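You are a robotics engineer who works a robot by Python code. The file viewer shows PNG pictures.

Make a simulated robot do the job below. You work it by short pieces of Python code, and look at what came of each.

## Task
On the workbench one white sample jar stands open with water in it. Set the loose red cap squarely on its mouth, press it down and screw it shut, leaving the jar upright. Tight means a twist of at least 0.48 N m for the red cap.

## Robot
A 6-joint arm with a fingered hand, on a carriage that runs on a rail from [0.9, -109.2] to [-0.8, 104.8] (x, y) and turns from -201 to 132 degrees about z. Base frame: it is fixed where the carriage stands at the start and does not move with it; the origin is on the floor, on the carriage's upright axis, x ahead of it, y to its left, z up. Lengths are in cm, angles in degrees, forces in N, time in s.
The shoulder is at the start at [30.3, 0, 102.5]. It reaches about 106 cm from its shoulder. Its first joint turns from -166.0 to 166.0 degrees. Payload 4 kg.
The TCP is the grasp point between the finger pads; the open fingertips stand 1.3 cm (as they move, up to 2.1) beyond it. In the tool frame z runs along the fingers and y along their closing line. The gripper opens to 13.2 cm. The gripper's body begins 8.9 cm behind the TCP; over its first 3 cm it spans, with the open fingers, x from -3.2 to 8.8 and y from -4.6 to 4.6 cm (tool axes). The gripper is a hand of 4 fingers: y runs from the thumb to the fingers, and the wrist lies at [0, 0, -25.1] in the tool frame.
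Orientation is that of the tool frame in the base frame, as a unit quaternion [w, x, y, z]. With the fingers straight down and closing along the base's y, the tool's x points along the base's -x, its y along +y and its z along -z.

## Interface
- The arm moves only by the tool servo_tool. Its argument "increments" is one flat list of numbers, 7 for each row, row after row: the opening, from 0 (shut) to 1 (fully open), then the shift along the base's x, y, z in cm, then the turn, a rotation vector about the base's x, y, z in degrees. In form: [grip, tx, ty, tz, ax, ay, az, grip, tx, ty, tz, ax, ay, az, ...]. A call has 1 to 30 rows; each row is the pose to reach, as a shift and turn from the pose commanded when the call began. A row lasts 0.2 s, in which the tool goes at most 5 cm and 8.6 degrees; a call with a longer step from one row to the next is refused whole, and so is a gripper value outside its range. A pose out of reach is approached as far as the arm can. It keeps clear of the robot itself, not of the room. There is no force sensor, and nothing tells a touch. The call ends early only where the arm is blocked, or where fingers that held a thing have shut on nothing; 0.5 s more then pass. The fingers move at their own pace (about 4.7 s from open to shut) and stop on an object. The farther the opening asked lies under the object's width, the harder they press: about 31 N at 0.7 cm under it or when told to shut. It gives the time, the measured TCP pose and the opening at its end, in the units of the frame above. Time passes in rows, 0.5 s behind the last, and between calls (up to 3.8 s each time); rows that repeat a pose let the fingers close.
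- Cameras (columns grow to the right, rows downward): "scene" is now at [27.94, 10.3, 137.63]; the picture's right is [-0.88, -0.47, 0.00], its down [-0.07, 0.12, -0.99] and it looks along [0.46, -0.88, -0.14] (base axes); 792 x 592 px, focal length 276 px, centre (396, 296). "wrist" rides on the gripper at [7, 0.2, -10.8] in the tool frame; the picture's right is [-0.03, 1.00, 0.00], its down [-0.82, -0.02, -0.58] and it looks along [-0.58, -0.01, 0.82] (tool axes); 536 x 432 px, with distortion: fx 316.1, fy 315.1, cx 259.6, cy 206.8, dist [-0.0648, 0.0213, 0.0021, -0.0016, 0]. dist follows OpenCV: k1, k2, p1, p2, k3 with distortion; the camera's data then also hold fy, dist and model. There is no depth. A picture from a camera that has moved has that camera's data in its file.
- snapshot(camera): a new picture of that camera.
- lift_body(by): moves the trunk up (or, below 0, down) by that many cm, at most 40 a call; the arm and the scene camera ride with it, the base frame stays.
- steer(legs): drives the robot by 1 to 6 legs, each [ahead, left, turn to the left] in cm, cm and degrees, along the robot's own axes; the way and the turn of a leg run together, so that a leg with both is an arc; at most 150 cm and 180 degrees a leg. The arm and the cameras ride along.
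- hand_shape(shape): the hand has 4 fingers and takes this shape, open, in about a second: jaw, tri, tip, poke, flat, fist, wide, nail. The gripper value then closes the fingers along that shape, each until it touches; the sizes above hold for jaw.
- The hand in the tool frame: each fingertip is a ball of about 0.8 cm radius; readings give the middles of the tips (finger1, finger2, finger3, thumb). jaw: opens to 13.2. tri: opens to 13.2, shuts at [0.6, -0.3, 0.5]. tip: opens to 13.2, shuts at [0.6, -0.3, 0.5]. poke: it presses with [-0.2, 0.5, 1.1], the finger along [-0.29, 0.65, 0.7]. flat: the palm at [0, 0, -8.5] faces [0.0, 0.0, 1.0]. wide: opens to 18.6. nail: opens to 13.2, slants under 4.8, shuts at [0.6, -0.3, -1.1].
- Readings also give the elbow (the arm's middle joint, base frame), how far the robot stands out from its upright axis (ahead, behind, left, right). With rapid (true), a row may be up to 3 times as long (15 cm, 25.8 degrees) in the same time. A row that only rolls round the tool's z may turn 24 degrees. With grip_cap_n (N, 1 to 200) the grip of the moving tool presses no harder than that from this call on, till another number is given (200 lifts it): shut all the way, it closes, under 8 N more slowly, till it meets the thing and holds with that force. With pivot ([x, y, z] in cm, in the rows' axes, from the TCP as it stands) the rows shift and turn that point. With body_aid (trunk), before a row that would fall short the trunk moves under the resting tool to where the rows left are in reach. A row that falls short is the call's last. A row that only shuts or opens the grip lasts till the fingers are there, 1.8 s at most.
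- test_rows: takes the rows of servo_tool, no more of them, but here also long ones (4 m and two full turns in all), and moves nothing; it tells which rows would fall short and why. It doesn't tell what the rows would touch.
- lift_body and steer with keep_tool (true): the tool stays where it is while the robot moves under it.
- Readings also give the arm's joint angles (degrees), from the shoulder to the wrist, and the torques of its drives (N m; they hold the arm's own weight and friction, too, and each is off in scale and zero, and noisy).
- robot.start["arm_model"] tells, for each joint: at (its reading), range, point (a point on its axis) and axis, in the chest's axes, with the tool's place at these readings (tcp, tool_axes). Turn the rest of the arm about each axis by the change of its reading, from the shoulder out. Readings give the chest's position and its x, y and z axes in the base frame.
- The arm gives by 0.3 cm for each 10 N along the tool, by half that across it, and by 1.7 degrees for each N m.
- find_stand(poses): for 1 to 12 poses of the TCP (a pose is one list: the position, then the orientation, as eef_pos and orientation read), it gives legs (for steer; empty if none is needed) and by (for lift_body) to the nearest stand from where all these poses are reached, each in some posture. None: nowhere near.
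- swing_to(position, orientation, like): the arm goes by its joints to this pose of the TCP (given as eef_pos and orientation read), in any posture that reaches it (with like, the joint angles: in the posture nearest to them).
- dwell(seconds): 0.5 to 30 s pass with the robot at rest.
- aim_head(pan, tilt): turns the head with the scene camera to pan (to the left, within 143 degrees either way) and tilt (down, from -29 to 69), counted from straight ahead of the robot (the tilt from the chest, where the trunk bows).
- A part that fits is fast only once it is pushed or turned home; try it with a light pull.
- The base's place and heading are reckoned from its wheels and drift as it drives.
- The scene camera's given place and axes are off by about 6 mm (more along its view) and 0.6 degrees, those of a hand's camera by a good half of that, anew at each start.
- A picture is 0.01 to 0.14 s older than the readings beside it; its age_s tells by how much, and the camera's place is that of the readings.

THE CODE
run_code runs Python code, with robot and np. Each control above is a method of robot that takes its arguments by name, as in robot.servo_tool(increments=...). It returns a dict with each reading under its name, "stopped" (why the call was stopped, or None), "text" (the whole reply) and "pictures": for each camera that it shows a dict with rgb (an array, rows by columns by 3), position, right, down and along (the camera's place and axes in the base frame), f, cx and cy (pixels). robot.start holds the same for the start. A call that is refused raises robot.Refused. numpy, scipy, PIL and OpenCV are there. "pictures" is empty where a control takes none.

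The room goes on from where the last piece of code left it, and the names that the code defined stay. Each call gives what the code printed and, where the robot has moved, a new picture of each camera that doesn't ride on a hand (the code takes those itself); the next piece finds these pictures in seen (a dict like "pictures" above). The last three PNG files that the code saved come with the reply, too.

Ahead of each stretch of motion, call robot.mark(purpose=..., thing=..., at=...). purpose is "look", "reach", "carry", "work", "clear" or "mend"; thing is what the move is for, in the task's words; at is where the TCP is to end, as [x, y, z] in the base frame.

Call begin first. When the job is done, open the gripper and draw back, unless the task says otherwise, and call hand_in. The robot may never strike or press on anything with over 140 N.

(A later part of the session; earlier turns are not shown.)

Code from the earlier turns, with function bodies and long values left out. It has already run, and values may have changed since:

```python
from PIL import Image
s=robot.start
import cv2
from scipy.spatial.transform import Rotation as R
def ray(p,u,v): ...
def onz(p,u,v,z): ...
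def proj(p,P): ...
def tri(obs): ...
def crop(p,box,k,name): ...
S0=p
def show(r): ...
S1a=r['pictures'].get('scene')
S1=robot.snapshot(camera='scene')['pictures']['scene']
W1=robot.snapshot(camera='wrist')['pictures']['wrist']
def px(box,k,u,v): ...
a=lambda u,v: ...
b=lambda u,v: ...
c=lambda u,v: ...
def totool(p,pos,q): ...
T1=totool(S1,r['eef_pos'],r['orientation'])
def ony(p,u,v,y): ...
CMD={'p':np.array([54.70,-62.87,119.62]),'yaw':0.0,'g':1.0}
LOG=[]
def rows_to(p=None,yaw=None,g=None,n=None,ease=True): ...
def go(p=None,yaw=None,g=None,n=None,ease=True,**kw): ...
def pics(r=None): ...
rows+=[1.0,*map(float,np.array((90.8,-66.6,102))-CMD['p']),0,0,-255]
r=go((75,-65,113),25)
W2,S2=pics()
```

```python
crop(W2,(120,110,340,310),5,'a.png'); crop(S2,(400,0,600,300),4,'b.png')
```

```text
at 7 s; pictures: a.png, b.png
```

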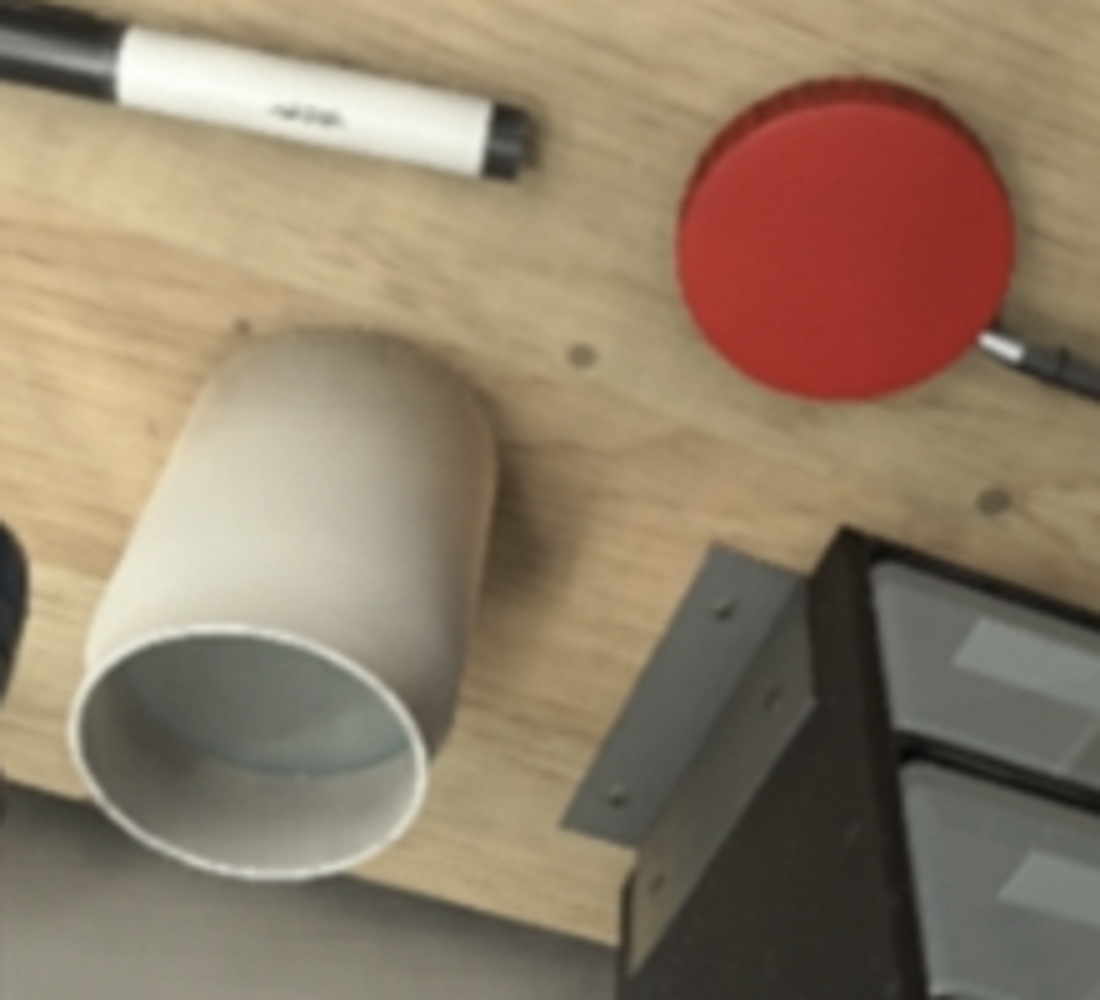

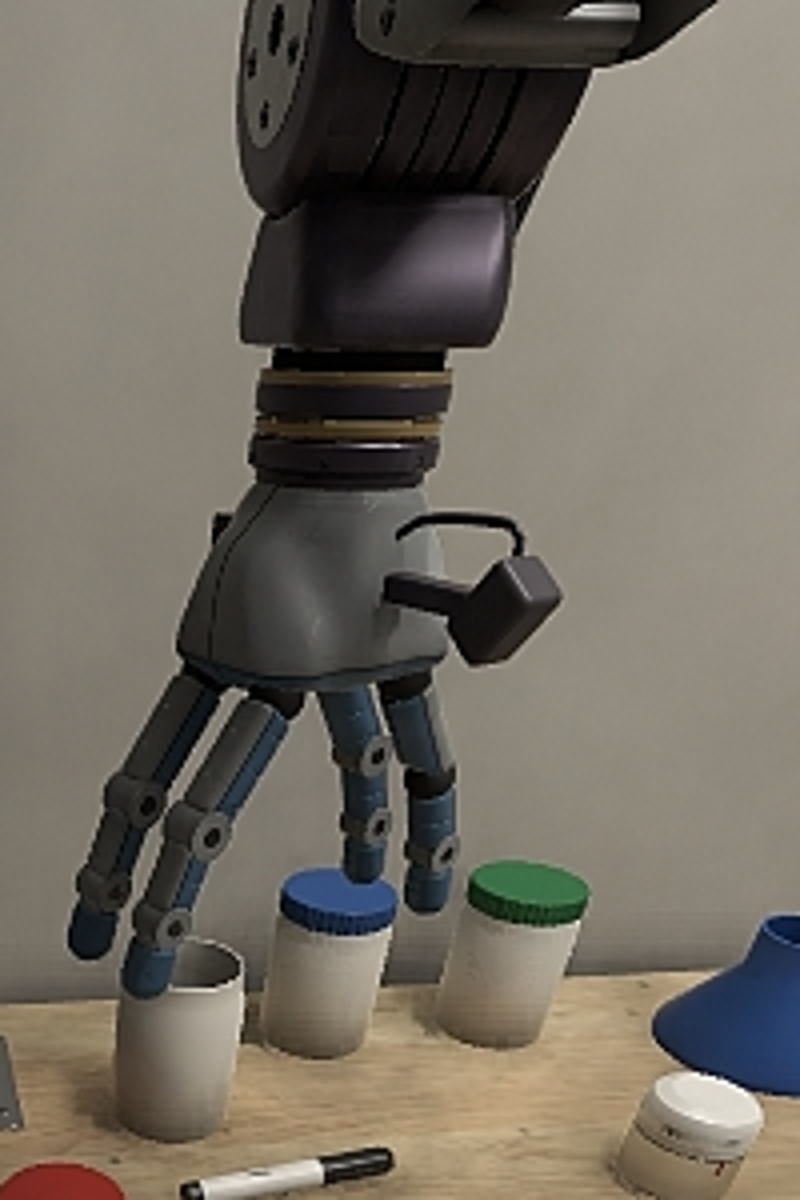

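```python
from scipy.ndimage import map_coordinates, gaussian_filter1d
from scipy.optimize import least_squares
def circ(c,rad,n=72):
    t=np.linspace(0,2*np.pi,n,endpoint=False); return np.stack([c[0]+rad*np.cos(t),c[1]+rad*np.sin(t),np.full(n,c[2])],1)
def refine(p,uv,mode,span=3):
    img=p['rgb'].astype(float)
    ch=img.mean(2) if mode=='ridge' else img[...,0]-img[...,1]
    tg=np.roll(uv,-1,0)-np.roll(uv,1,0); nn=np.stack([tg[:,1],-tg[:,0]],1); nn/=np.linalg.norm(nn,axis=1)[:,None]
    nn*=np.sign(((uv-uv.mean(0))*nn).sum(1))[:,None]
    s_=np.arange(-span,span+.01,.1); out=[]
    for q,n_ in zip(uv,nn):
        pts=q+s_[:,None]*n_; v=map_coordinates(ch,[pts[:,1],pts[:,0]],order=1,mode='nearest')
        v=gaussian_filter1d(v,6,mode='nearest')
        sc=-np.gradient(np.gradient(v)) if mode=='ridge' else -np.gradient(v)
        sc[:6]=-1e9; sc[-6:]=-1e9
        out.append(q+s_[np.argmax(sc)]*n_)
    return np.array(out)
def ell(pts,n=72):
    (x,y),(A,B),an=cv2.fitEllipse(np.array(pts,np.float32)); t=np.linspace(0,2*np.pi,n,endpoint=False); an=np.radians(an)
    return np.stack([x+A/2*np.cos(t)*np.cos(an)-B/2*np.sin(t)*np.sin(an), y+A/2*np.cos(t)*np.sin(an)+B/2*np.sin(t)*np.cos(an)],1)
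def rays(p,uv): return np.array([ray(p,*q)[1] for q in uv])
def fitcirc(obs,x0,fix=None):
    D=[(np.array(p['position']),rays(p,uv)) for p,uv in obs]
    def f(x):
        o=[]
        for P,d in D:
            X=P+d*((x[2]-P[2])/d[:,2])[:,None]; o.append(np.hypot(X[:,0]-x[0],X[:,1]-x[1])-x[3])
        if fix:
            o.append(np.array([100*(x[i]-v) for i,v in fix.items()]))
        return np.concatenate(o)
    x0=np.array(x0,float)
    if fix:
        for i,v in fix.items(): x0[i]=v
    q=least_squares(f,x0,loss='soft_l1',f_scale=.05); return q.x.round(2),round(float(np.median(abs(q.fun))),3)
d2=lambda u,v:(W2,*px((120,110),5,u,v))
def it(p,pts,mode):
    e=ell(pts)
    for sp in (2.5,2): q=refine(p,e,mode,sp); e=ell(q)
    return q
M1=it(W1,[a(*q)[1:] for q in [(198,920),(350,838),(503,930),(355,1017),(245,862),(460,868),(245,988)]],'ridge')
M2=it(W2,[d2(*q)[1:] for q in [(74,735),(225,629),(424,775),(280,877),(120,658),(360,675),(130,828),(385,845)]],'ridge')
C1=it(W1,[a(*q)[1:] for q in [(560,292),(886,285),(722,170),(715,416),(610,205),(840,205),(605,385),(835,378)]],'edge')
C2=it(W2,[d2(*q)[1:] for q in [(678,260),(850,102),(1015,245),(835,402),(730,145),(970,143),(725,360),(950,360)]],'edge')
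print('mouth',fitcirc([(W1,M1),(W2,M2)],[91,-66.6,102,3.3]))
print('cap',fitcirc([(W1,C1),(W2,C2)],[81,-58,92.7,3.7]))
print('knot',tri([a(992,413),d2(994,501)]),tri([a(538,427),d2(582,355)]),tri([a(237,498),d2(242,326)]))
print('cab',tri([a(857,482),d2(845,526)]), 'screw',tri([a(778,583),d2(723,608)]),tri([a(766,770),d2(618,797)]))
```

```text
mouth (array([ 92.56, -66.82, 101.32,   3.42]), 0.016)
cap (array([ 82.04, -58.08,  91.9 ,   3.76]), 0.033)
knot (array([ 87.5 , -50.89,  90.28]), [0.04, 0.04]) (array([ 87.58, -62.35,  90.4 ]), [0.05, 0.05]) (array([ 90.17, -70.18,  90.24]), [0.05, 0.05])
cab (array([ 89.65, -54.18,  90.5 ]), [0.05, 0.05]) screw (array([ 93.44, -55.99,  90.52]), [0.04, 0.04]) (array([101.27, -55.92,  90.68]), [0.04, 0.04])
at 7 s; pictures: none, as the robot has not moved
```

```python
robot.mark(purpose='reach',thing='red cap',at=[82.0,-58.1,92.6])
r=go((81.6,-58.4,101),80,0.70,n=11); show(r)
W3,S3=pics(); crop(W3,(0,0,536,432),2,'w.png')
```

```text
stopped None
t 9.8
eef_pos [81.54, -58.23, 100.95]
orientation [0.001, -0.644, 0.765, -0.002]
width 8.91
fingertips [[1.81, 5.39, 0.59], [-1.74, 5.42, 0.52], [-1.78, -5.39, 0.63], [1.74, -5.33, 0.48]]
joint angles [-10.8, 18.2, 0.0, 101.9, -0.1, 59.8, -159.1]
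joint torques [0.19, -14.75, -0.3, -7.87, 0.01, -0.1, 0.04]
robot x, y, heading [0.81, -67.88, -0.1]
chest position [30.89, -68.07, 102.53]
at 10 s; pictures: scene, w.png
```

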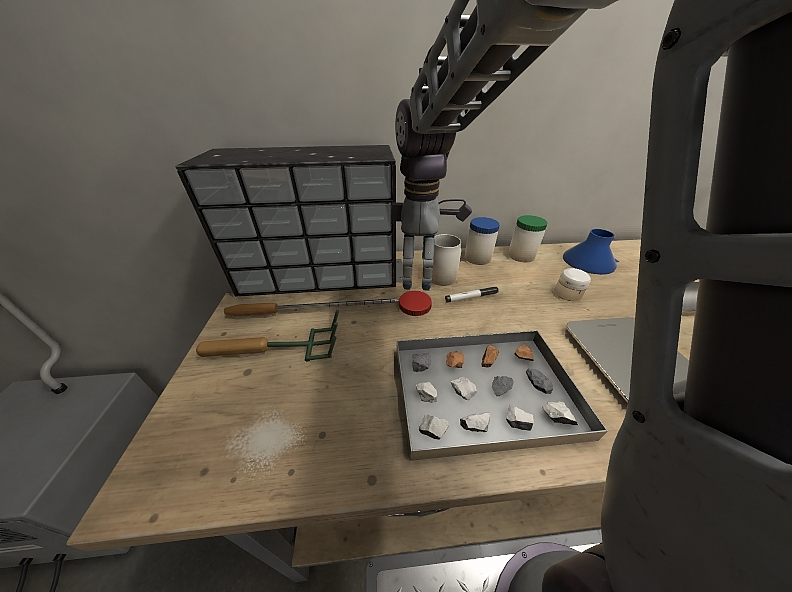

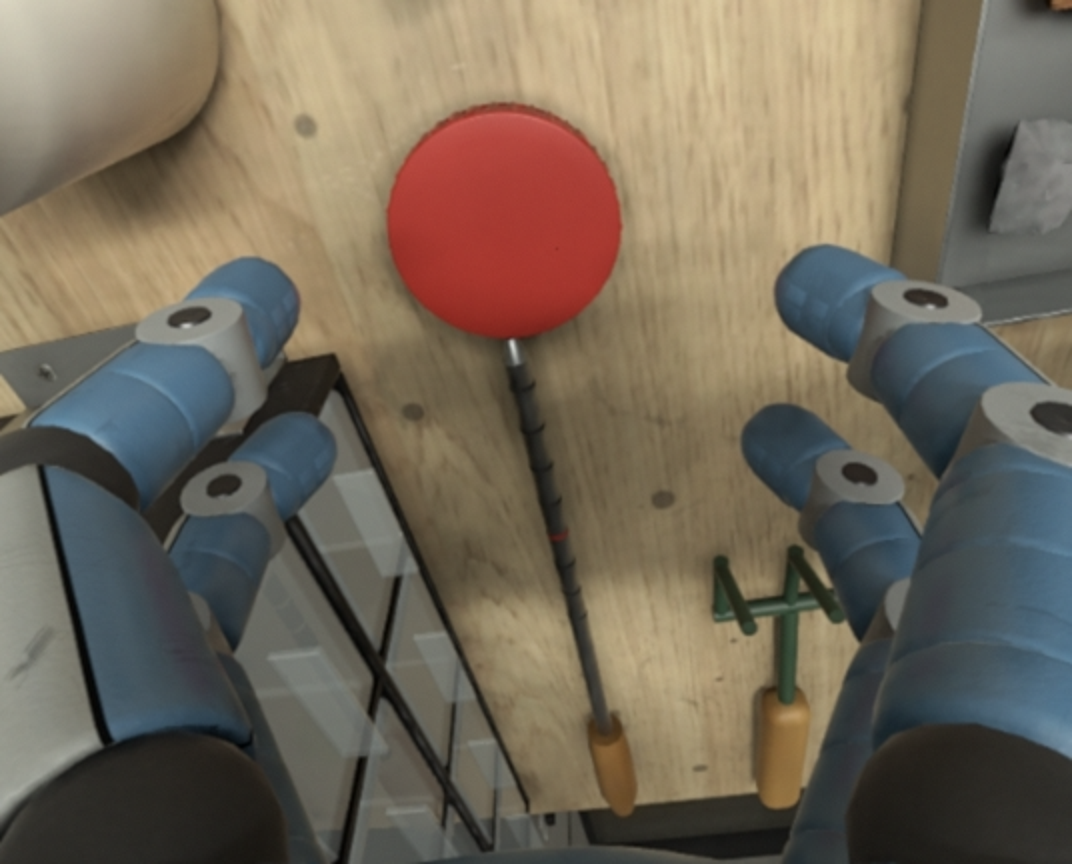

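```python
h=lambda u,v:px((0,0),2,u,v)
C3=it(W3,[h(*q) for q in [(388,225),(503,110),(620,225),(505,338),(420,145),(588,145),(425,308),(588,305)]],'edge')
def blob(p,u,v,rad=6):
    g=p['rgb'].astype(float).mean(2)
    for _ in range(3):
        x0,y0=int(round(u)),int(round(v)); sub=g[y0-rad:y0+rad+1,x0-rad:x0+rad+1]
        bg=np.median(np.concatenate([sub[0],sub[-1],sub[:,0],sub[:,-1]])); w_=np.clip(bg-sub-0.4*(bg-sub.min()),0,None)
        yy,xx=np.mgrid[y0-rad:y0+rad+1,x0-rad:x0+rad+1]; u,v=(w_*xx).sum()/w_.sum(),(w_*yy).sum()/w_.sum()
    return p,u,v
K=[[blob(*a(992,413),4),blob(*d2(994,501),6),blob(W3,*h(413,412),9)],
   [blob(*a(538,427),4),blob(*d2(582,355),6),blob(W3,*h(305,126),9)],
   [blob(W1,*h(764,427),6),blob(W2,*h(817,337),8),blob(W3,*h(662,499),9)]]
for k in K: print(tri(k))
print('cab',tri([a(857,482),d2(845,526),(W3,*h(334,353))]))
print('cap',fitcirc([(W1,C1),(W2,C2),(W3,C3)],[82,-58,92,3.7]),fitcirc([(W2,C2),(W3,C3)],[82,-58,92,3.7]))
def adj(p,m,e=np.zeros(6)):
    A=np.stack([p['right'],p['down'],p['along']],1); d=dict(p)
    d['position']=np.array(p['position'])+A@m[:3]+e[:3]
    B=R.from_rotvec(np.radians(e[3:])).as_matrix()@A@R.from_rotvec(np.radians(m[3:])).as_matrix()
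    d['right'],d['down'],d['along']=B.T; return d
def circres(p,uv,c,rad):
    d=rays(p,uv);P=p['position'];t=(c[2]-P[2])/d[:,2];X=P+d*t[:,None]
    return (np.hypot(X[:,0]-c[0],X[:,1]-c[1])-rad)/t*316
Ws=[W1,W2,W3]
def f(x):
    m=x[:6];E=x[6:24].reshape(3,6);zt=x[24];kn=x[25:31].reshape(3,2);cap=x[31:35];mo=x[35:39]
    P=[adj(w_,m,e) for w_,e in zip(Ws,E)];o=[m[:3]/.25,m[3:]/.25,E[:,:3].ravel()/.05,E[:,3:].ravel()/.08]
    for k,xy in zip(K,kn):
        for P_,(_,u,v) in zip(P,k): o.append((proj(P_,[*xy,zt])[0]-[u,v])/.3)
    for P_,C in zip(P,(C1,C2,C3)): o.append(circres(P_,C[::4],cap[:3],cap[3])/.6)
    for P_,C in zip(P,(M1,M2)): o.append(circres(P_,C[::4],mo[:3],mo[3])/.4)
    return np.concatenate(o)
x0=np.r_[np.zeros(24),90.3,np.array([tri(k)[0][:2] for k in K]).ravel(),82,-58,91.9,3.76,92.5,-66.8,101.3,3.42]
q=least_squares(f,x0,diff_step=None,x_scale=1,jac='3-point'); sd=np.sqrt(np.diag(np.linalg.inv(q.jac.T@q.jac)))
print('mount',q.x[:6].round(2),sd[:6].round(2)); print('zt',q.x[24].round(2),sd[24].round(2)); print('cap',q.x[31:35].round(2),sd[31:35].round(2)); print('mouth',q.x[35:].round(2),sd[35:].round(2),q.cost)
MNT=q.x[:6]
# overlay the fingertips
def tipsW(r):
    qq=r['orientation'];Rm=R.from_quat([qq[1],qq[2],qq[3],qq[0]]).as_matrix(); return np.array(r['eef_pos'])+np.array(r['fingertips'])@Rm.T
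img=cv2.resize(W3['rgb'],None,fx=2,fy=2,interpolation=cv2.INTER_CUBIC)
for P_,col in ((W3,(255,255,0)),(adj(W3,MNT),(0,255,0))):
    for T in tipsW(r):
        uv=proj(P_,T)[0]; cv2.circle(img,tuple(int(round(z)) for z in (uv+.5)*2-.5),int(2*316*.8/((T-P_['position'])@P_['along'])),col,1)
Image.fromarray(img).save('w.png')
```

```text
(array([ 87.7 , -50.83,  90.04]), [0.12, 0.09, 0.14])
(array([ 87.77, -62.43,  90.25]), [0.1, 0.11, 0.18])
(array([ 77.73, -43.89,  90.13]), [0.11, 0.07, 0.11])
cab (array([ 90.  , -54.14,  90.03]), [0.15, 0.13, 0.21])
cap (array([ 82.15, -58.1 ,  91.72,   3.79]), 0.073) (array([ 82.21, -58.11,  91.42,   3.84]), 0.076)
mount [-0.13  0.14  0.1  -0.07 -0.03 -0.02] [0.13 0.18 0.22 0.13 0.16 0.2 ]
zt 90.33 0.29
cap [ 82.34 -58.17  91.84   3.78] [0.11 0.1  0.29 0.02]
mouth [ 92.87 -66.92 101.3    3.43] [0.22 0.15 0.31 0.03] 10.572352009026329
at 10 s; pictures: w.png
```

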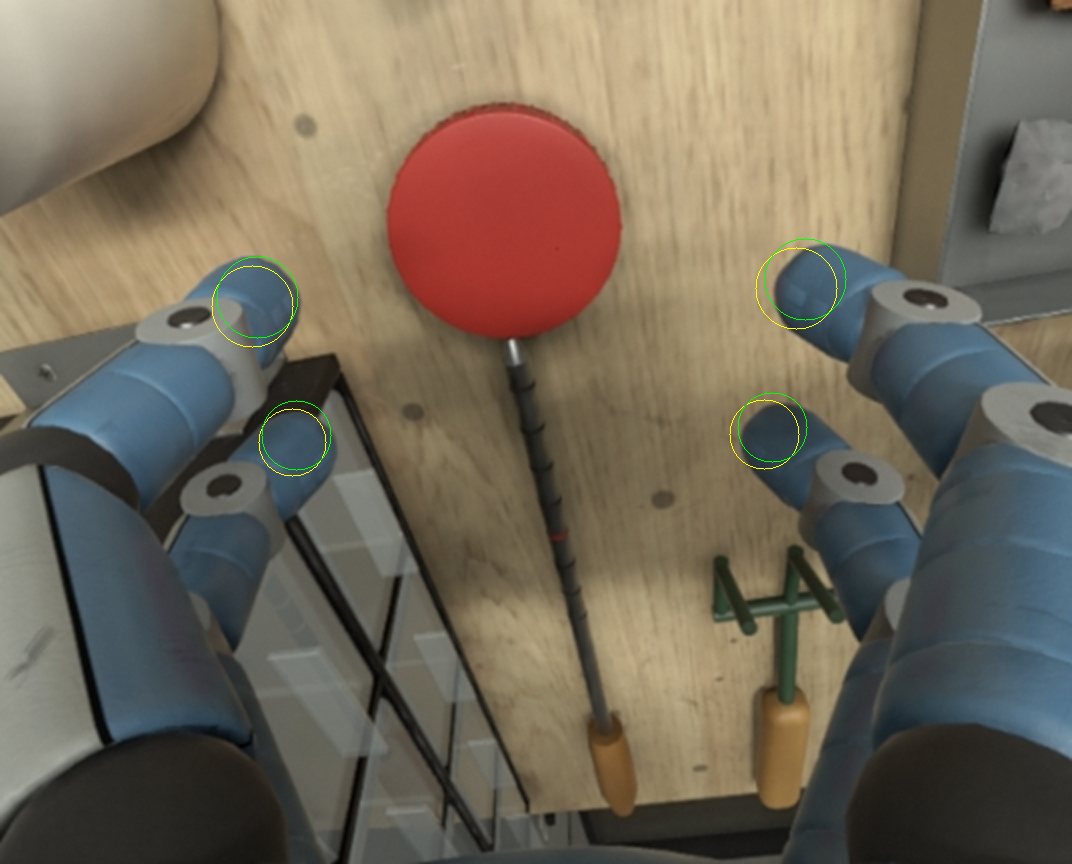

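```python
robot.mark(purpose='reach',thing='red cap',at=[82.3,-58.2,91.8])
r=go((82.35,-58.2,91.8),80,n=7); show(r)
def pics():
    a_=robot.snapshot(camera='wrist'); w=a_['pictures']['wrist']; s_=robot.snapshot(camera='scene')['pictures']['scene']
    w['cmd']=dict(CMD); s_['cmd']=dict(CMD); w['r']={k:v for k,v in a_.items() if k!='pictures'}; return w,s_
W4,S4=pics(); crop(W4,(0,0,536,432),2,'w.png'); crop(S4,(370,230,480,340),9,'a.png'); show(W4['r'])
```

```text
stopped None
t 11.6
eef_pos [82.33, -57.93, 91.73]
orientation [0.001, -0.643, 0.766, -0.001]
width 8.96
fingertips [[1.81, 5.39, 0.59], [-1.74, 5.42, 0.52], [-1.78, -5.39, 0.63], [1.74, -5.33, 0.48]]
joint angles [-10.9, 25.3, 0.0, 106.8, -0.1, 47.7, -158.9]
joint torques [-0.16, -16.21, -0.42, -6.96, -0.05, -0.09, 0.05]
robot x, y, heading [0.81, -67.88, -0.1]
chest position [30.89, -68.06, 102.53]
stopped None
at 12 s; pictures: scene, w.png, a.png
```

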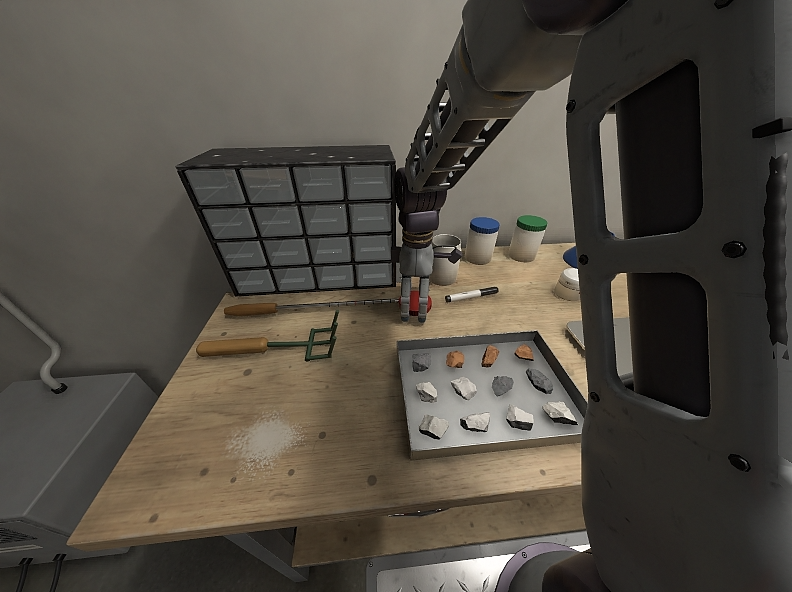

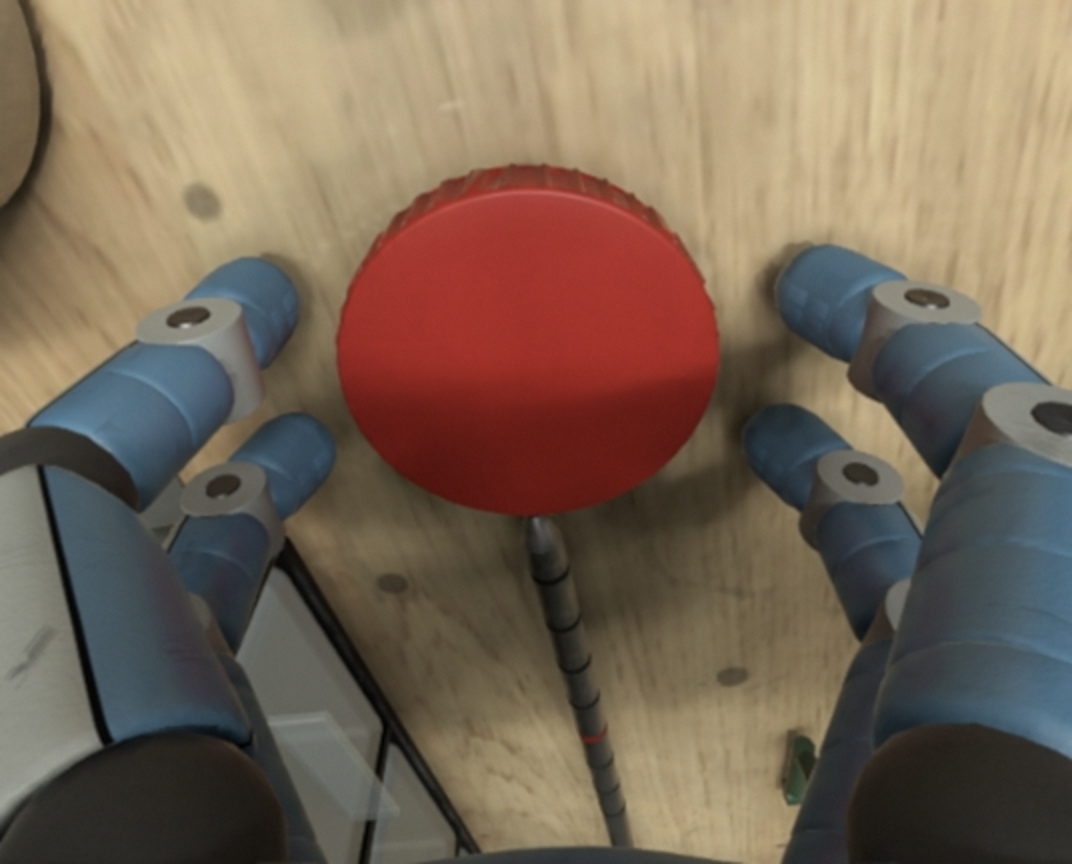

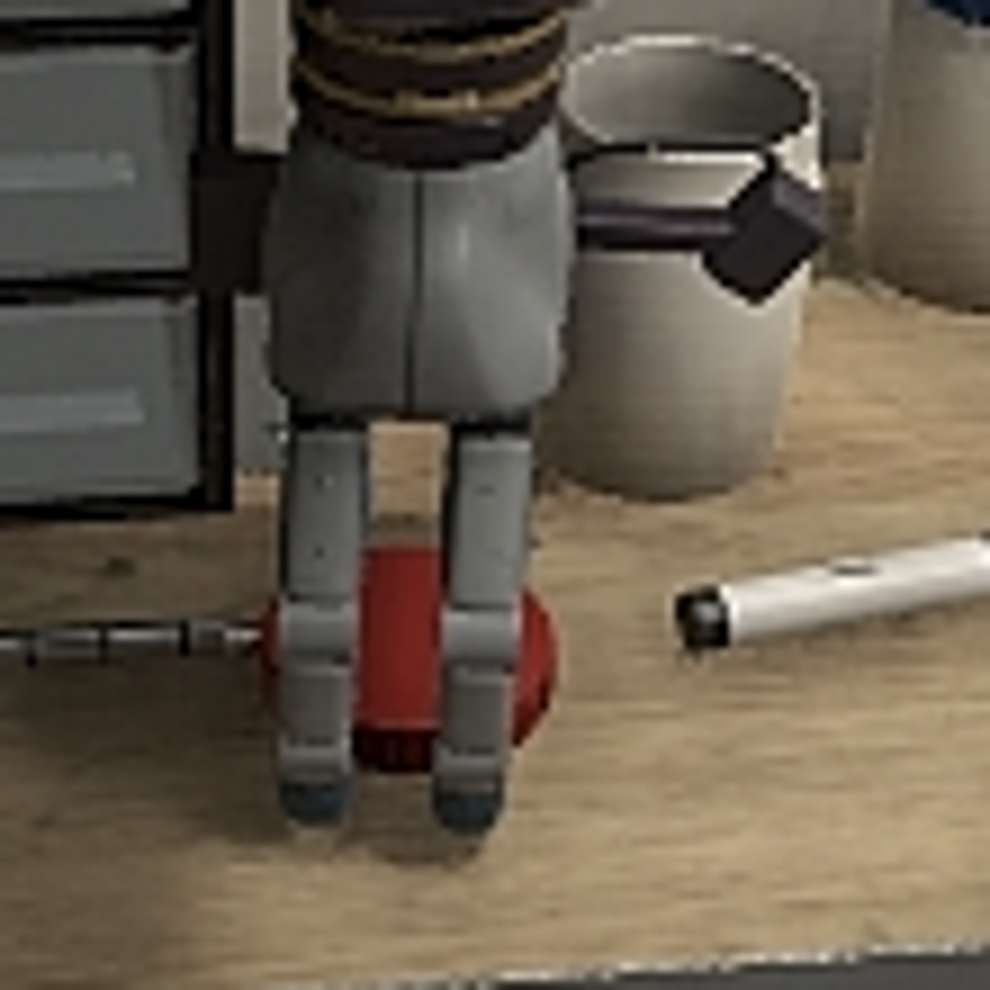

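```python
C4=it(W4,[h(*q) for q in [(337,358),(530,190),(719,350),(530,516),(385,250),(670,240),(400,472),(660,468)]],'edge')
e=ell(C4); up=e[:,1]<135
C4b=refine(W4,e,'ridge',2.5)
img=cv2.resize(W4['rgb'][60:290,100:450],None,fx=4,fy=4,interpolation=cv2.INTER_CUBIC)
for u,v in C4: cv2.circle(img,(int((u-100+.5)*4),int((v-60+.5)*4)),2,(255,255,0),-1)
for P_,col in ((W4,(255,255,0)),):
    for T in tipsW(r):
        o=np.array(P_['position']);d=T-o;L=np.linalg.norm(d);d/=L;u1=np.cross(d,[1,0,0]);u1/=np.linalg.norm(u1);u2=np.cross(d,u1)
        t=np.linspace(0,2*np.pi,40); uv=proj(P_,T+.8*(np.outer(np.cos(t),u1)+np.outer(np.sin(t),u2)))
        cv2.polylines(img,[((uv-[100,60]+.5)*4).astype(np.int32)],True,col,1)
Image.fromarray(img).save('w.png')
for k,q_ in zip(K,[(391,583),(202,200),(732,677)]): k.append(blob(W4,*h(*q_),13))
for k in K: print(tri(k))
print(fitcirc([(W1,C1),(W2,C2),(W3,C3),(W4,C4)],[82,-58,92,3.7]),fitcirc([(W3,C3),(W4,C4)],[82,-58,92,3.7]))
for (c_,r_),w_ in zip(LOG,(W2,W3,W4)): print(c_,r_['eef_pos'],totool(w_,r_['eef_pos'],r_['orientation'])['position'].round(2))
```

```text
(array([ 87.66, -50.84,  90.08]), [0.12, 0.08, 0.15, 0.04])
(array([ 87.81, -62.47,  90.17]), [0.15, 0.15, 0.13, 0.14])
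(array([ 77.7 , -43.92,  90.15]), [0.13, 0.05, 0.11, 0.07])
(array([ 82.15, -58.16,  91.68,   3.82]), 0.087) (array([ 82.12, -58.36,  91.87,   3.78]), 0.025)
{'p': array([ 75., -65., 113.]), 'yaw': 25, 'g': 1.0} [74.89, -64.94, 112.97] [  6.97   0.3  -10.59]
{'p': array([ 81.6, -58.4, 101. ]), 'yaw': 80, 'g': 0.7} [81.54, -58.23, 100.95] [  6.97   0.07 -10.81]
{'p': array([ 82.35, -58.2 ,  91.8 ]), 'yaw': 80, 'g': 0.7} [82.33, -57.93, 91.73] [  7.12   0.17 -10.82]
at 12 s; pictures: w.png
```

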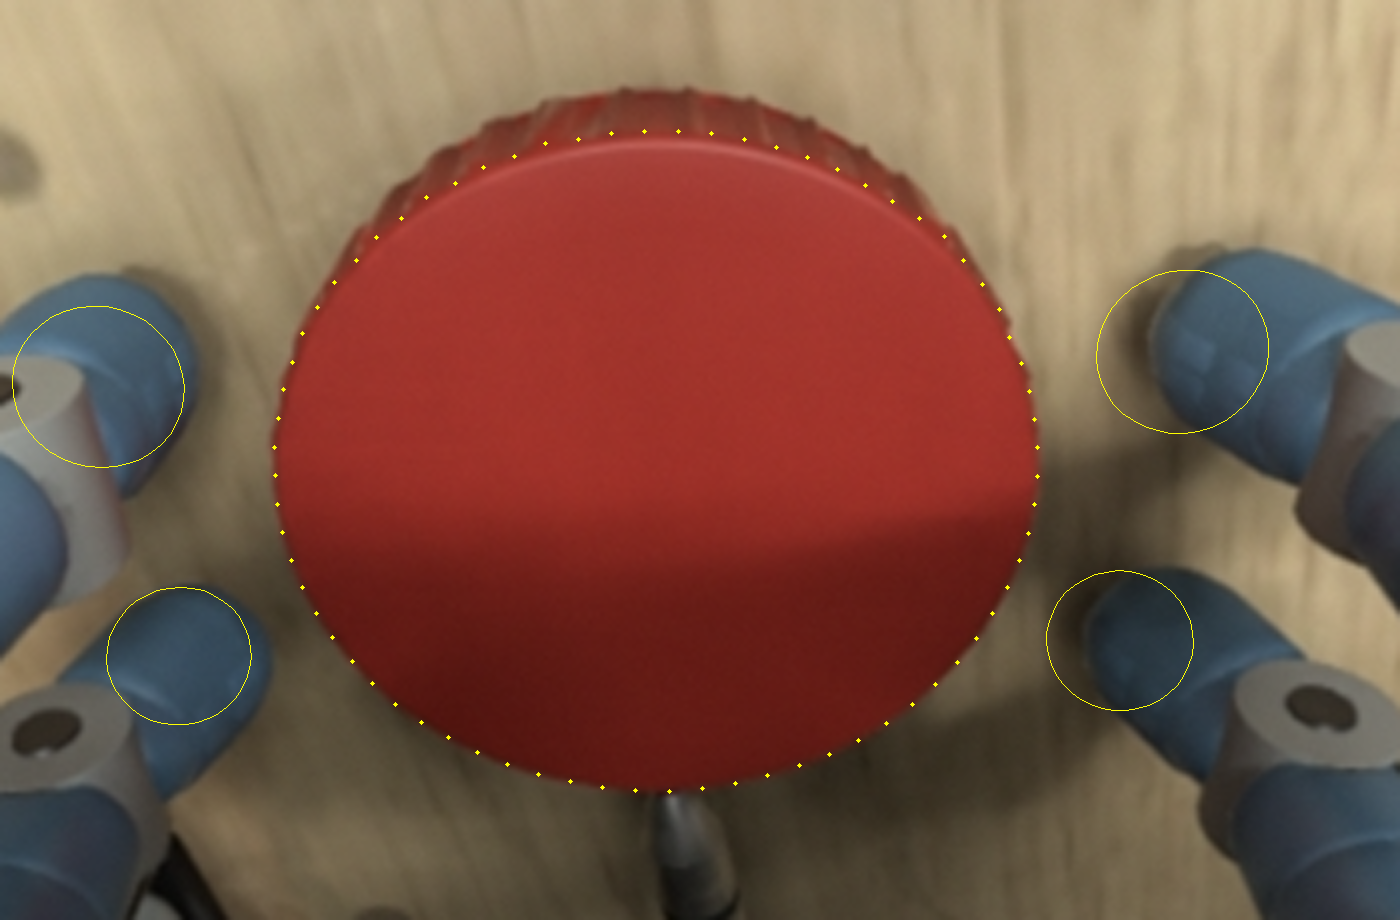

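```python
robot.mark(purpose='reach',thing='red cap',at=[82.5,-58.4,91.55])
d=np.array([0.15,-0.2,-0.27])
rows=[0.66,*(d*.5),0,0,0, 0.62,*d,0,0,0, 0.58,*d,0,0,0, 0.40,*d,0,0,0, 0.40,*d,0,0,0]
r=robot.servo_tool(increments=[float(x) for x in rows]); CMD.update(p=CMD['p']+d,g=0.40); LOG.append((dict(CMD),r)); show(r)
W5,S5=pics(); crop(W5,(0,0,536,432),2,'w.png'); crop(S5,(370,230,480,340),9,'a.png')
```

```text
stopped None
t 14.4
eef_pos [82.44, -58.23, 91.47]
orientation [0.001, -0.643, 0.766, -0.001]
width 5.93
fingertips [[1.77, 3.79, 0.44], [-1.76, 3.86, 0.51], [-1.8, -3.7, 0.52], [1.98, -3.69, 0.53]]
joint angles [-10.6, 25.7, 0.0, 106.7, -0.1, 47.4, -159.2]
joint torques [0.05, -16.01, -0.32, -7.39, -0.04, -0.01, 0.01]
robot x, y, heading [0.81, -67.88, -0.1]
chest position [30.89, -68.06, 102.53]
at 14 s; pictures: scene, w.png, a.png
```

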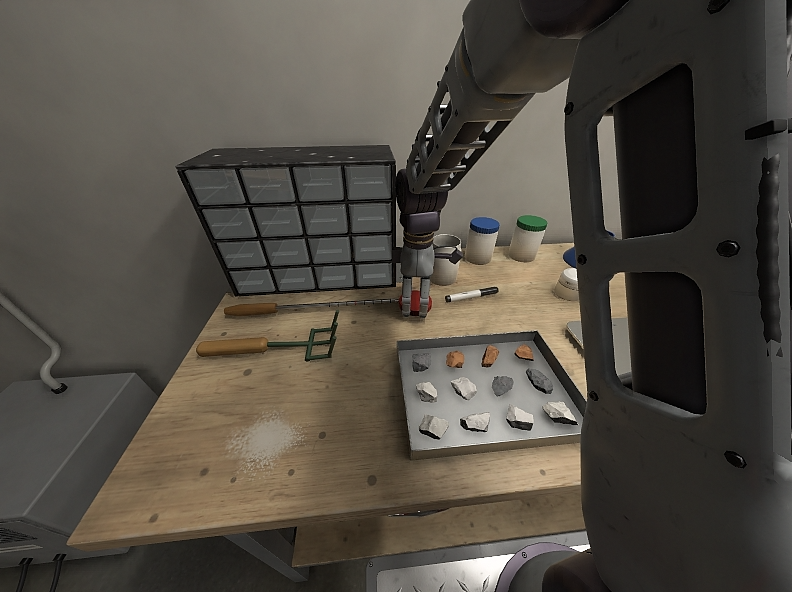

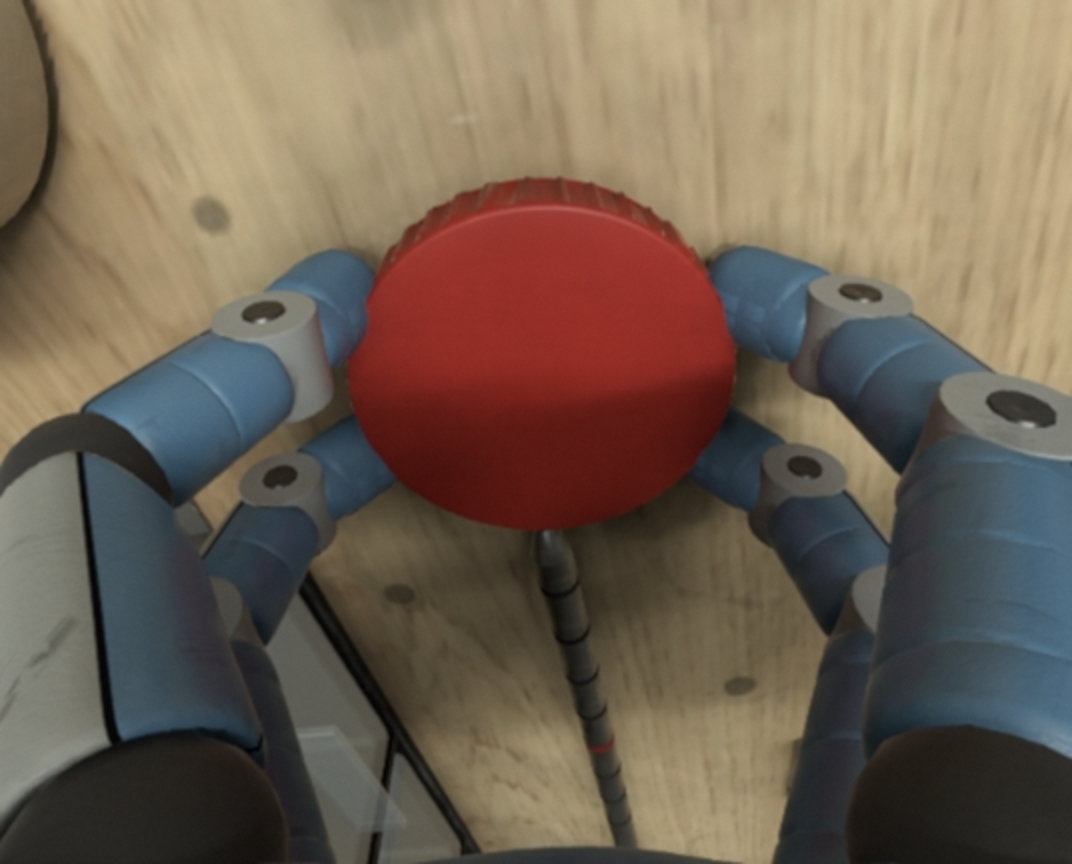

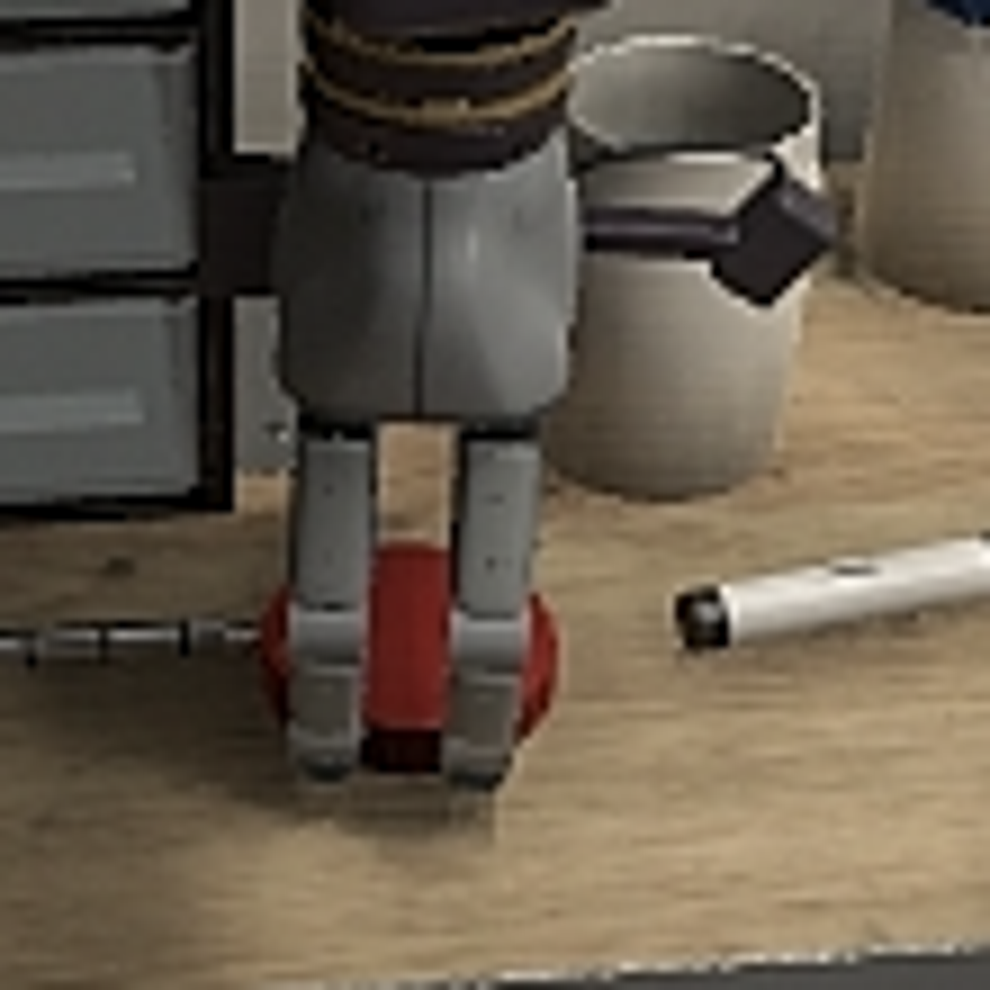

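```python
robot.mark(purpose='carry',thing='red cap',at=[92.8,-67.0,107.5])
P0=CMD['p'].copy(); P3=np.array([92.85,-67.05,107.5]); P1=P0+[0,-0.5,16.5]; P2=np.array([83.0,-62.0,108.5])
tt=np.linspace(0,1,400)[:,None]; B=(1-tt)**3*P0+3*(1-tt)**2*tt*P1+3*(1-tt)*tt**2*P2+tt**3*P3
L=np.r_[0,np.cumsum(np.linalg.norm(np.diff(B,axis=0),axis=1))]; n=15; rows=[]
for i in range(1,n+1):
    t=i/n; s_=t*t*(3-2*t)*L[-1]; P=np.array([np.interp(s_,L,B[:,k]) for k in range(3)])
    dist=np.hypot(P[0]-92.7,P[1]+66.9); assert P[2]>104.3 or dist>10.3,(P,dist)
    rows+=[0.3,*map(float,P-P0),0,0,0]
r=robot.servo_tool(increments=rows); CMD.update(p=P3.copy(),g=0.3); LOG.append((dict(CMD),r)); show(r)
W6,S6=pics(); crop(W6,(0,0,536,432),2,'w.png'); crop(S6,(390,180,510,300),8,'a.png')
```

```text
stopped None
t 17.9
eef_pos [92.73, -66.91, 107.51]
orientation [0.0, -0.643, 0.766, -0.001]
width 5.93
fingertips [[1.77, 3.79, 0.44], [-1.76, 3.86, 0.51], [-1.8, -3.7, 0.52], [1.98, -3.69, 0.53]]
joint angles [-0.9, 29.6, 0.0, 73.7, 0.0, 76.6, -169.0]
joint torques [-0.04, -18.8, -0.28, -8.33, -0.08, -0.11, 0.01]
robot x, y, heading [0.81, -67.88, -0.1]
chest position [30.89, -68.06, 102.53]
at 18 s; pictures: scene, w.png, a.png
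```

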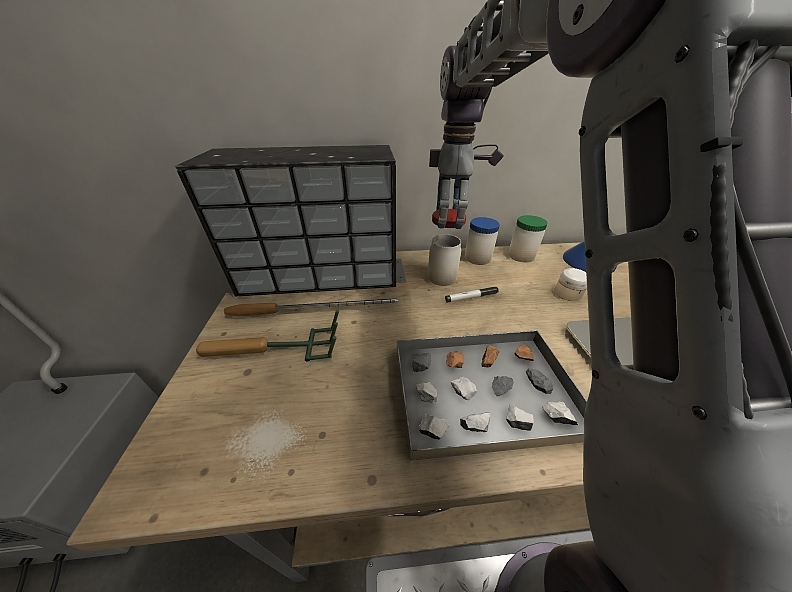

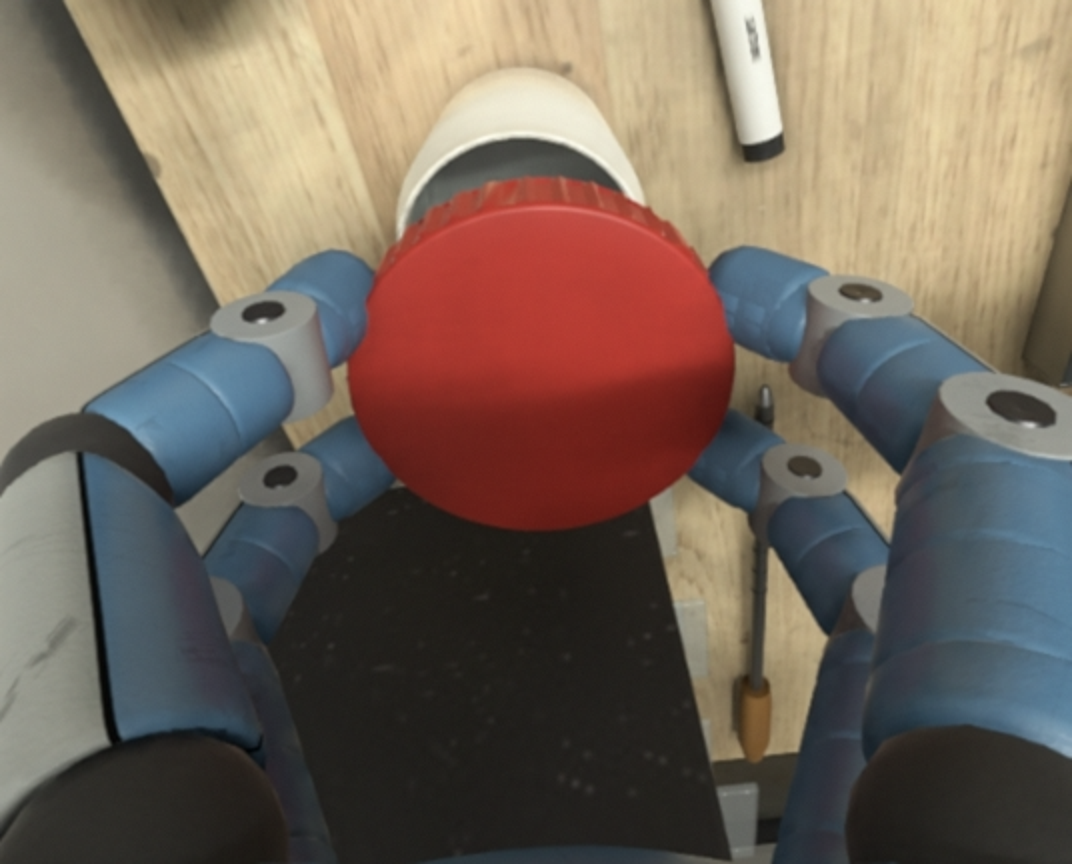

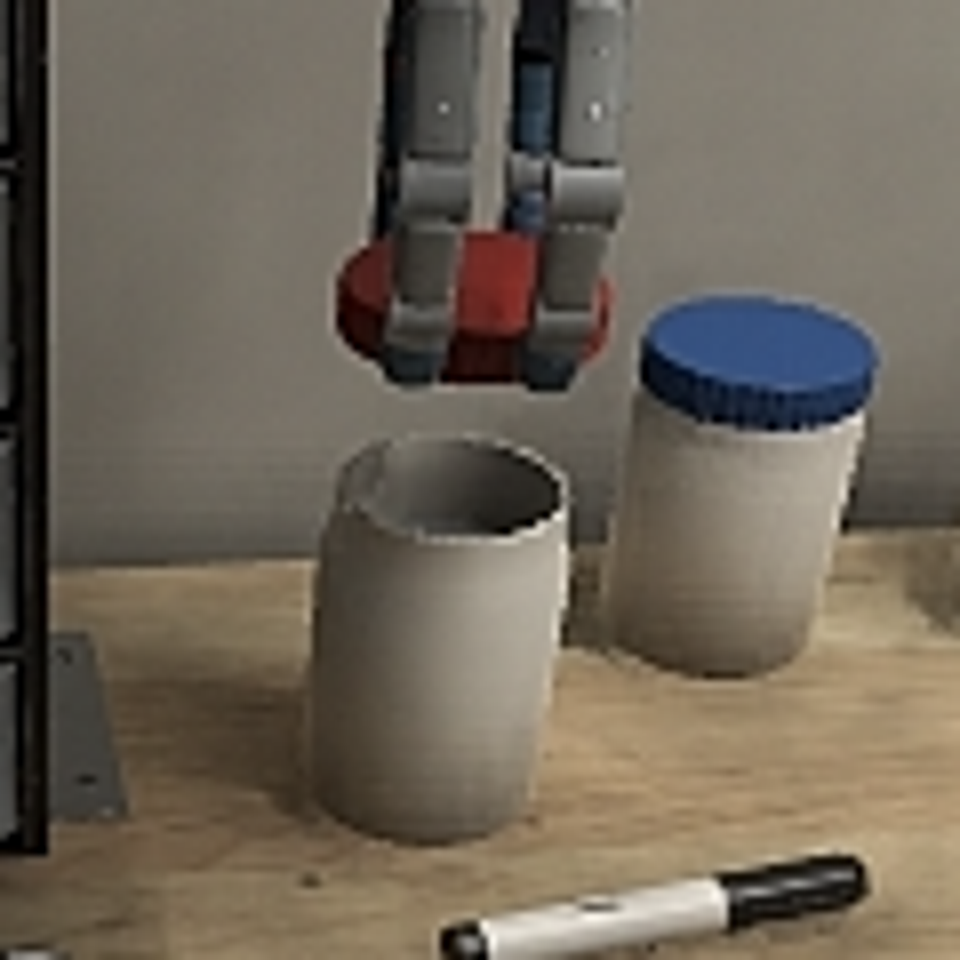

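```python
C6=it(W6,[h(*q) for q in [(349,370),(542,203),(734,362),(542,529),(397,262),(685,254),(412,486),(674,482)]],'edge')
capfit=fitcirc([(W6,C6)],[92.8,-67,107.8,3.78],fix={3:3.78}); print('cap',capfit)
g=W6['rgb'].astype(float)[...,1]
def edge_pts(p,c,r0,r1,angs,ch,sign):
    out=[]
    for an in np.radians(angs):
        rr=np.linspace(r0,r1,200); uv=proj(p,np.stack([c[0]+rr*np.cos(an),c[1]+rr*np.sin(an),np.full(200,c[2])],1))
        v=gaussian_filter1d(map_coordinates(ch,[uv[:,1],uv[:,0]],order=1),6); gr=sign*np.gradient(v); out.append(uv[np.argmax(gr)])
    return np.array(out)
pts=np.array([h(*q) for q in [(409,215),(420,188),(445,162),(480,144),(520,138),(560,144),(595,162),(620,188)]])
f0=fitcirc([(W6,pts)],[92.8,-67,101.3,3.34],fix={2:101.3});print(f0)
I6=edge_pts(W6,f0[0],f0[0][3]-.18,f0[0][3]+.18,np.arange(203,335,4),g,1)
for z in (101.0,101.3,101.6): print('inner rim',fitcirc([(W6,I6)],[92.8,-67,z,3.34],fix={2:z}),fitcirc([(W6,I6)],[92.8,-67,z,3.34],fix={2:z,3:3.33}))
I2=edge_pts(W2,[92.56,-66.82,101.32],3.0,3.45,np.arange(0,360,8),W2['rgb'].astype(float)[...,1],1)
print('W2 inner',fitcirc([(W2,I2)],[92.8,-67,101.3,3.34],fix={2:101.32}))
img=cv2.resize(W6['rgb'][20:150,170:370],None,fx=6,fy=6,interpolation=cv2.INTER_CUBIC)
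for u,v in np.r_[I6,C6]: cv2.circle(img,(int((u-170+.5)*6),int((v-20+.5)*6)),2,(0,255,0),-1)
Image.fromarray(img).save('w.png')
print(W6['position'],totool(W6,r['eef_pos'],r['orientation'])['position'])
print('knot3',onz(*blob(W6,*h(566,69),5),90.2), 'cab side',onz(W6,*h(400,487),90.2))
sc=lambda u,v:px((390,180),8,u,v)
print('scene mouth',fitcirc([(S6,np.array([sc(*q) for q in [(339,490),(567,482),(452,435),(455,539)]]))],[92,-67,101.3,3.42],fix={2:101.3}))
print('scene cap',fitcirc([(S6,np.array([sc(*q) for q in [(336,287),(613,282),(478,231),(482,334)]]))],[92,-67,107.8,3.78],fix={2:capfit[0][2]}))
```

```text
cap (array([ 92.4 , -66.94, 107.91,   3.78]), 0.017)
(array([ 92.78, -67.16, 101.3 ,   3.34]), 0.008)
inner rim (array([ 92.78, -67.01, 101.  ,   3.42]), 0.006) (array([ 92.77, -67.11, 101.  ,   3.33]), 0.014)
inner rim (array([ 92.75, -67.13, 101.3 ,   3.36]), 0.006) (array([ 92.75, -67.16, 101.3 ,   3.33]), 0.007)
inner rim (array([ 92.73, -67.24, 101.6 ,   3.3 ]), 0.006) (array([ 92.73, -67.21, 101.6 ,   3.33]), 0.006)
W2 inner (array([ 92.53, -66.84, 101.32,   3.29]), 0.014)
[ 91.43 -73.74 118.28] [  6.96578475   0.08040262 -10.76118852]
knot3 [ 90.34476645 -70.46690257  90.2       ] cab side [103.47625796 -50.46833306  90.2       ]
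scene mouth (array([ 93.81, -68.78, 101.3 ,   3.58]), 0.012)
scene cap (array([ 93.72, -68.58, 107.91,   4.02]), 0.052)
at 18 s; pictures: w.png
```

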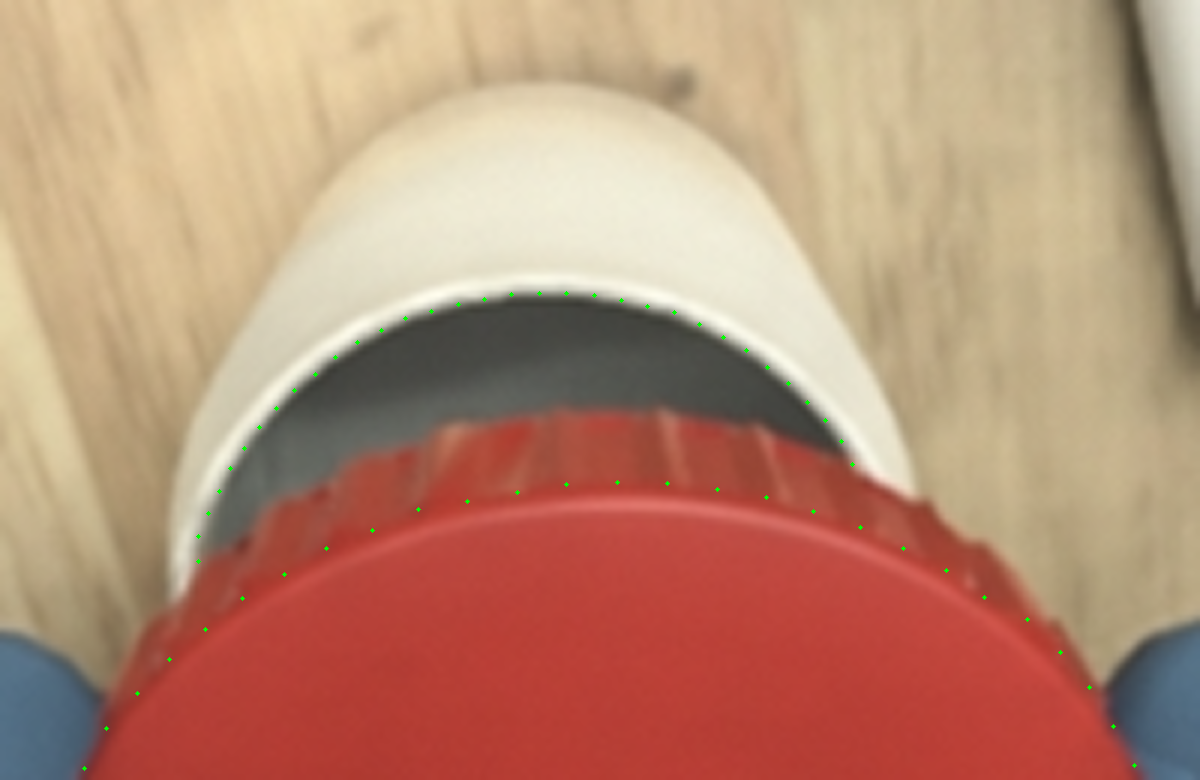

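```python
robot.mark(purpose='carry',thing='red cap',at=[93.2,-67.3,101.5])
r=go((93.20,-67.27,102.9),n=5); show(r)
W7,S7=pics(); crop(W7,(0,0,536,432),2,'w.png'); crop(S7,(390,180,510,300),8,'a.png')
C7=it(W7,C6,'edge'); print('cap',fitcirc([(W7,C7)],[92.8,-67,103.3,3.78],fix={3:3.78}))
def overlay(p,circles,box,k,name):
    img=cv2.resize(p['rgb'][box[1]:box[3],box[0]:box[2]],None,fx=k,fy=k,interpolation=cv2.INTER_CUBIC)
    for c_,rad in circles:
        for u,v in proj(p,circ(c_,rad)): cv2.circle(img,(int((u-box[0]+.5)*k),int((v-box[1]+.5)*k)),1,(0,255,0),-1)
    Image.fromarray(img).save(name)
B6=np.array([px((170,20),6,*q) for q in [(330,190),(400,125),(470,93),(550,82),(630,95),(700,130),(760,190)]])
fb=fitcirc([(W6,B6)],[92.8,-67,90.6,3.7],fix={2:90.6});print(fb)
overlay(W7,[(fb[0][:3],fb[0][3]),((92.75,-67.17,101.35),3.5)],(150,0,390,160),5,'b.png')
```

```text
stopped None
t 19.4
eef_pos [93.07, -67.13, 103.03]
orientation [0.0, -0.643, 0.766, -0.001]
width 5.93
fingertips [[1.77, 3.79, 0.44], [-1.76, 3.86, 0.51], [-1.8, -3.7, 0.52], [1.98, -3.69, 0.53]]
joint angles [-0.7, 31.1, 0.0, 78.2, 0.0, 70.6, -169.2]
joint torques [-0.02, -18.96, -0.33, -8.48, -0.05, -0.05, 0.04]
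robot x, y, heading [0.81, -67.88, -0.1]
chest position [30.89, -68.06, 102.53]
cap (array([ 92.58, -67.16, 103.28,   3.78]), 0.012)
(array([ 92.73, -67.17,  90.6 ,   3.83]), 0.005)
at 19 s; pictures: scene, w.png, a.png, b.png
```

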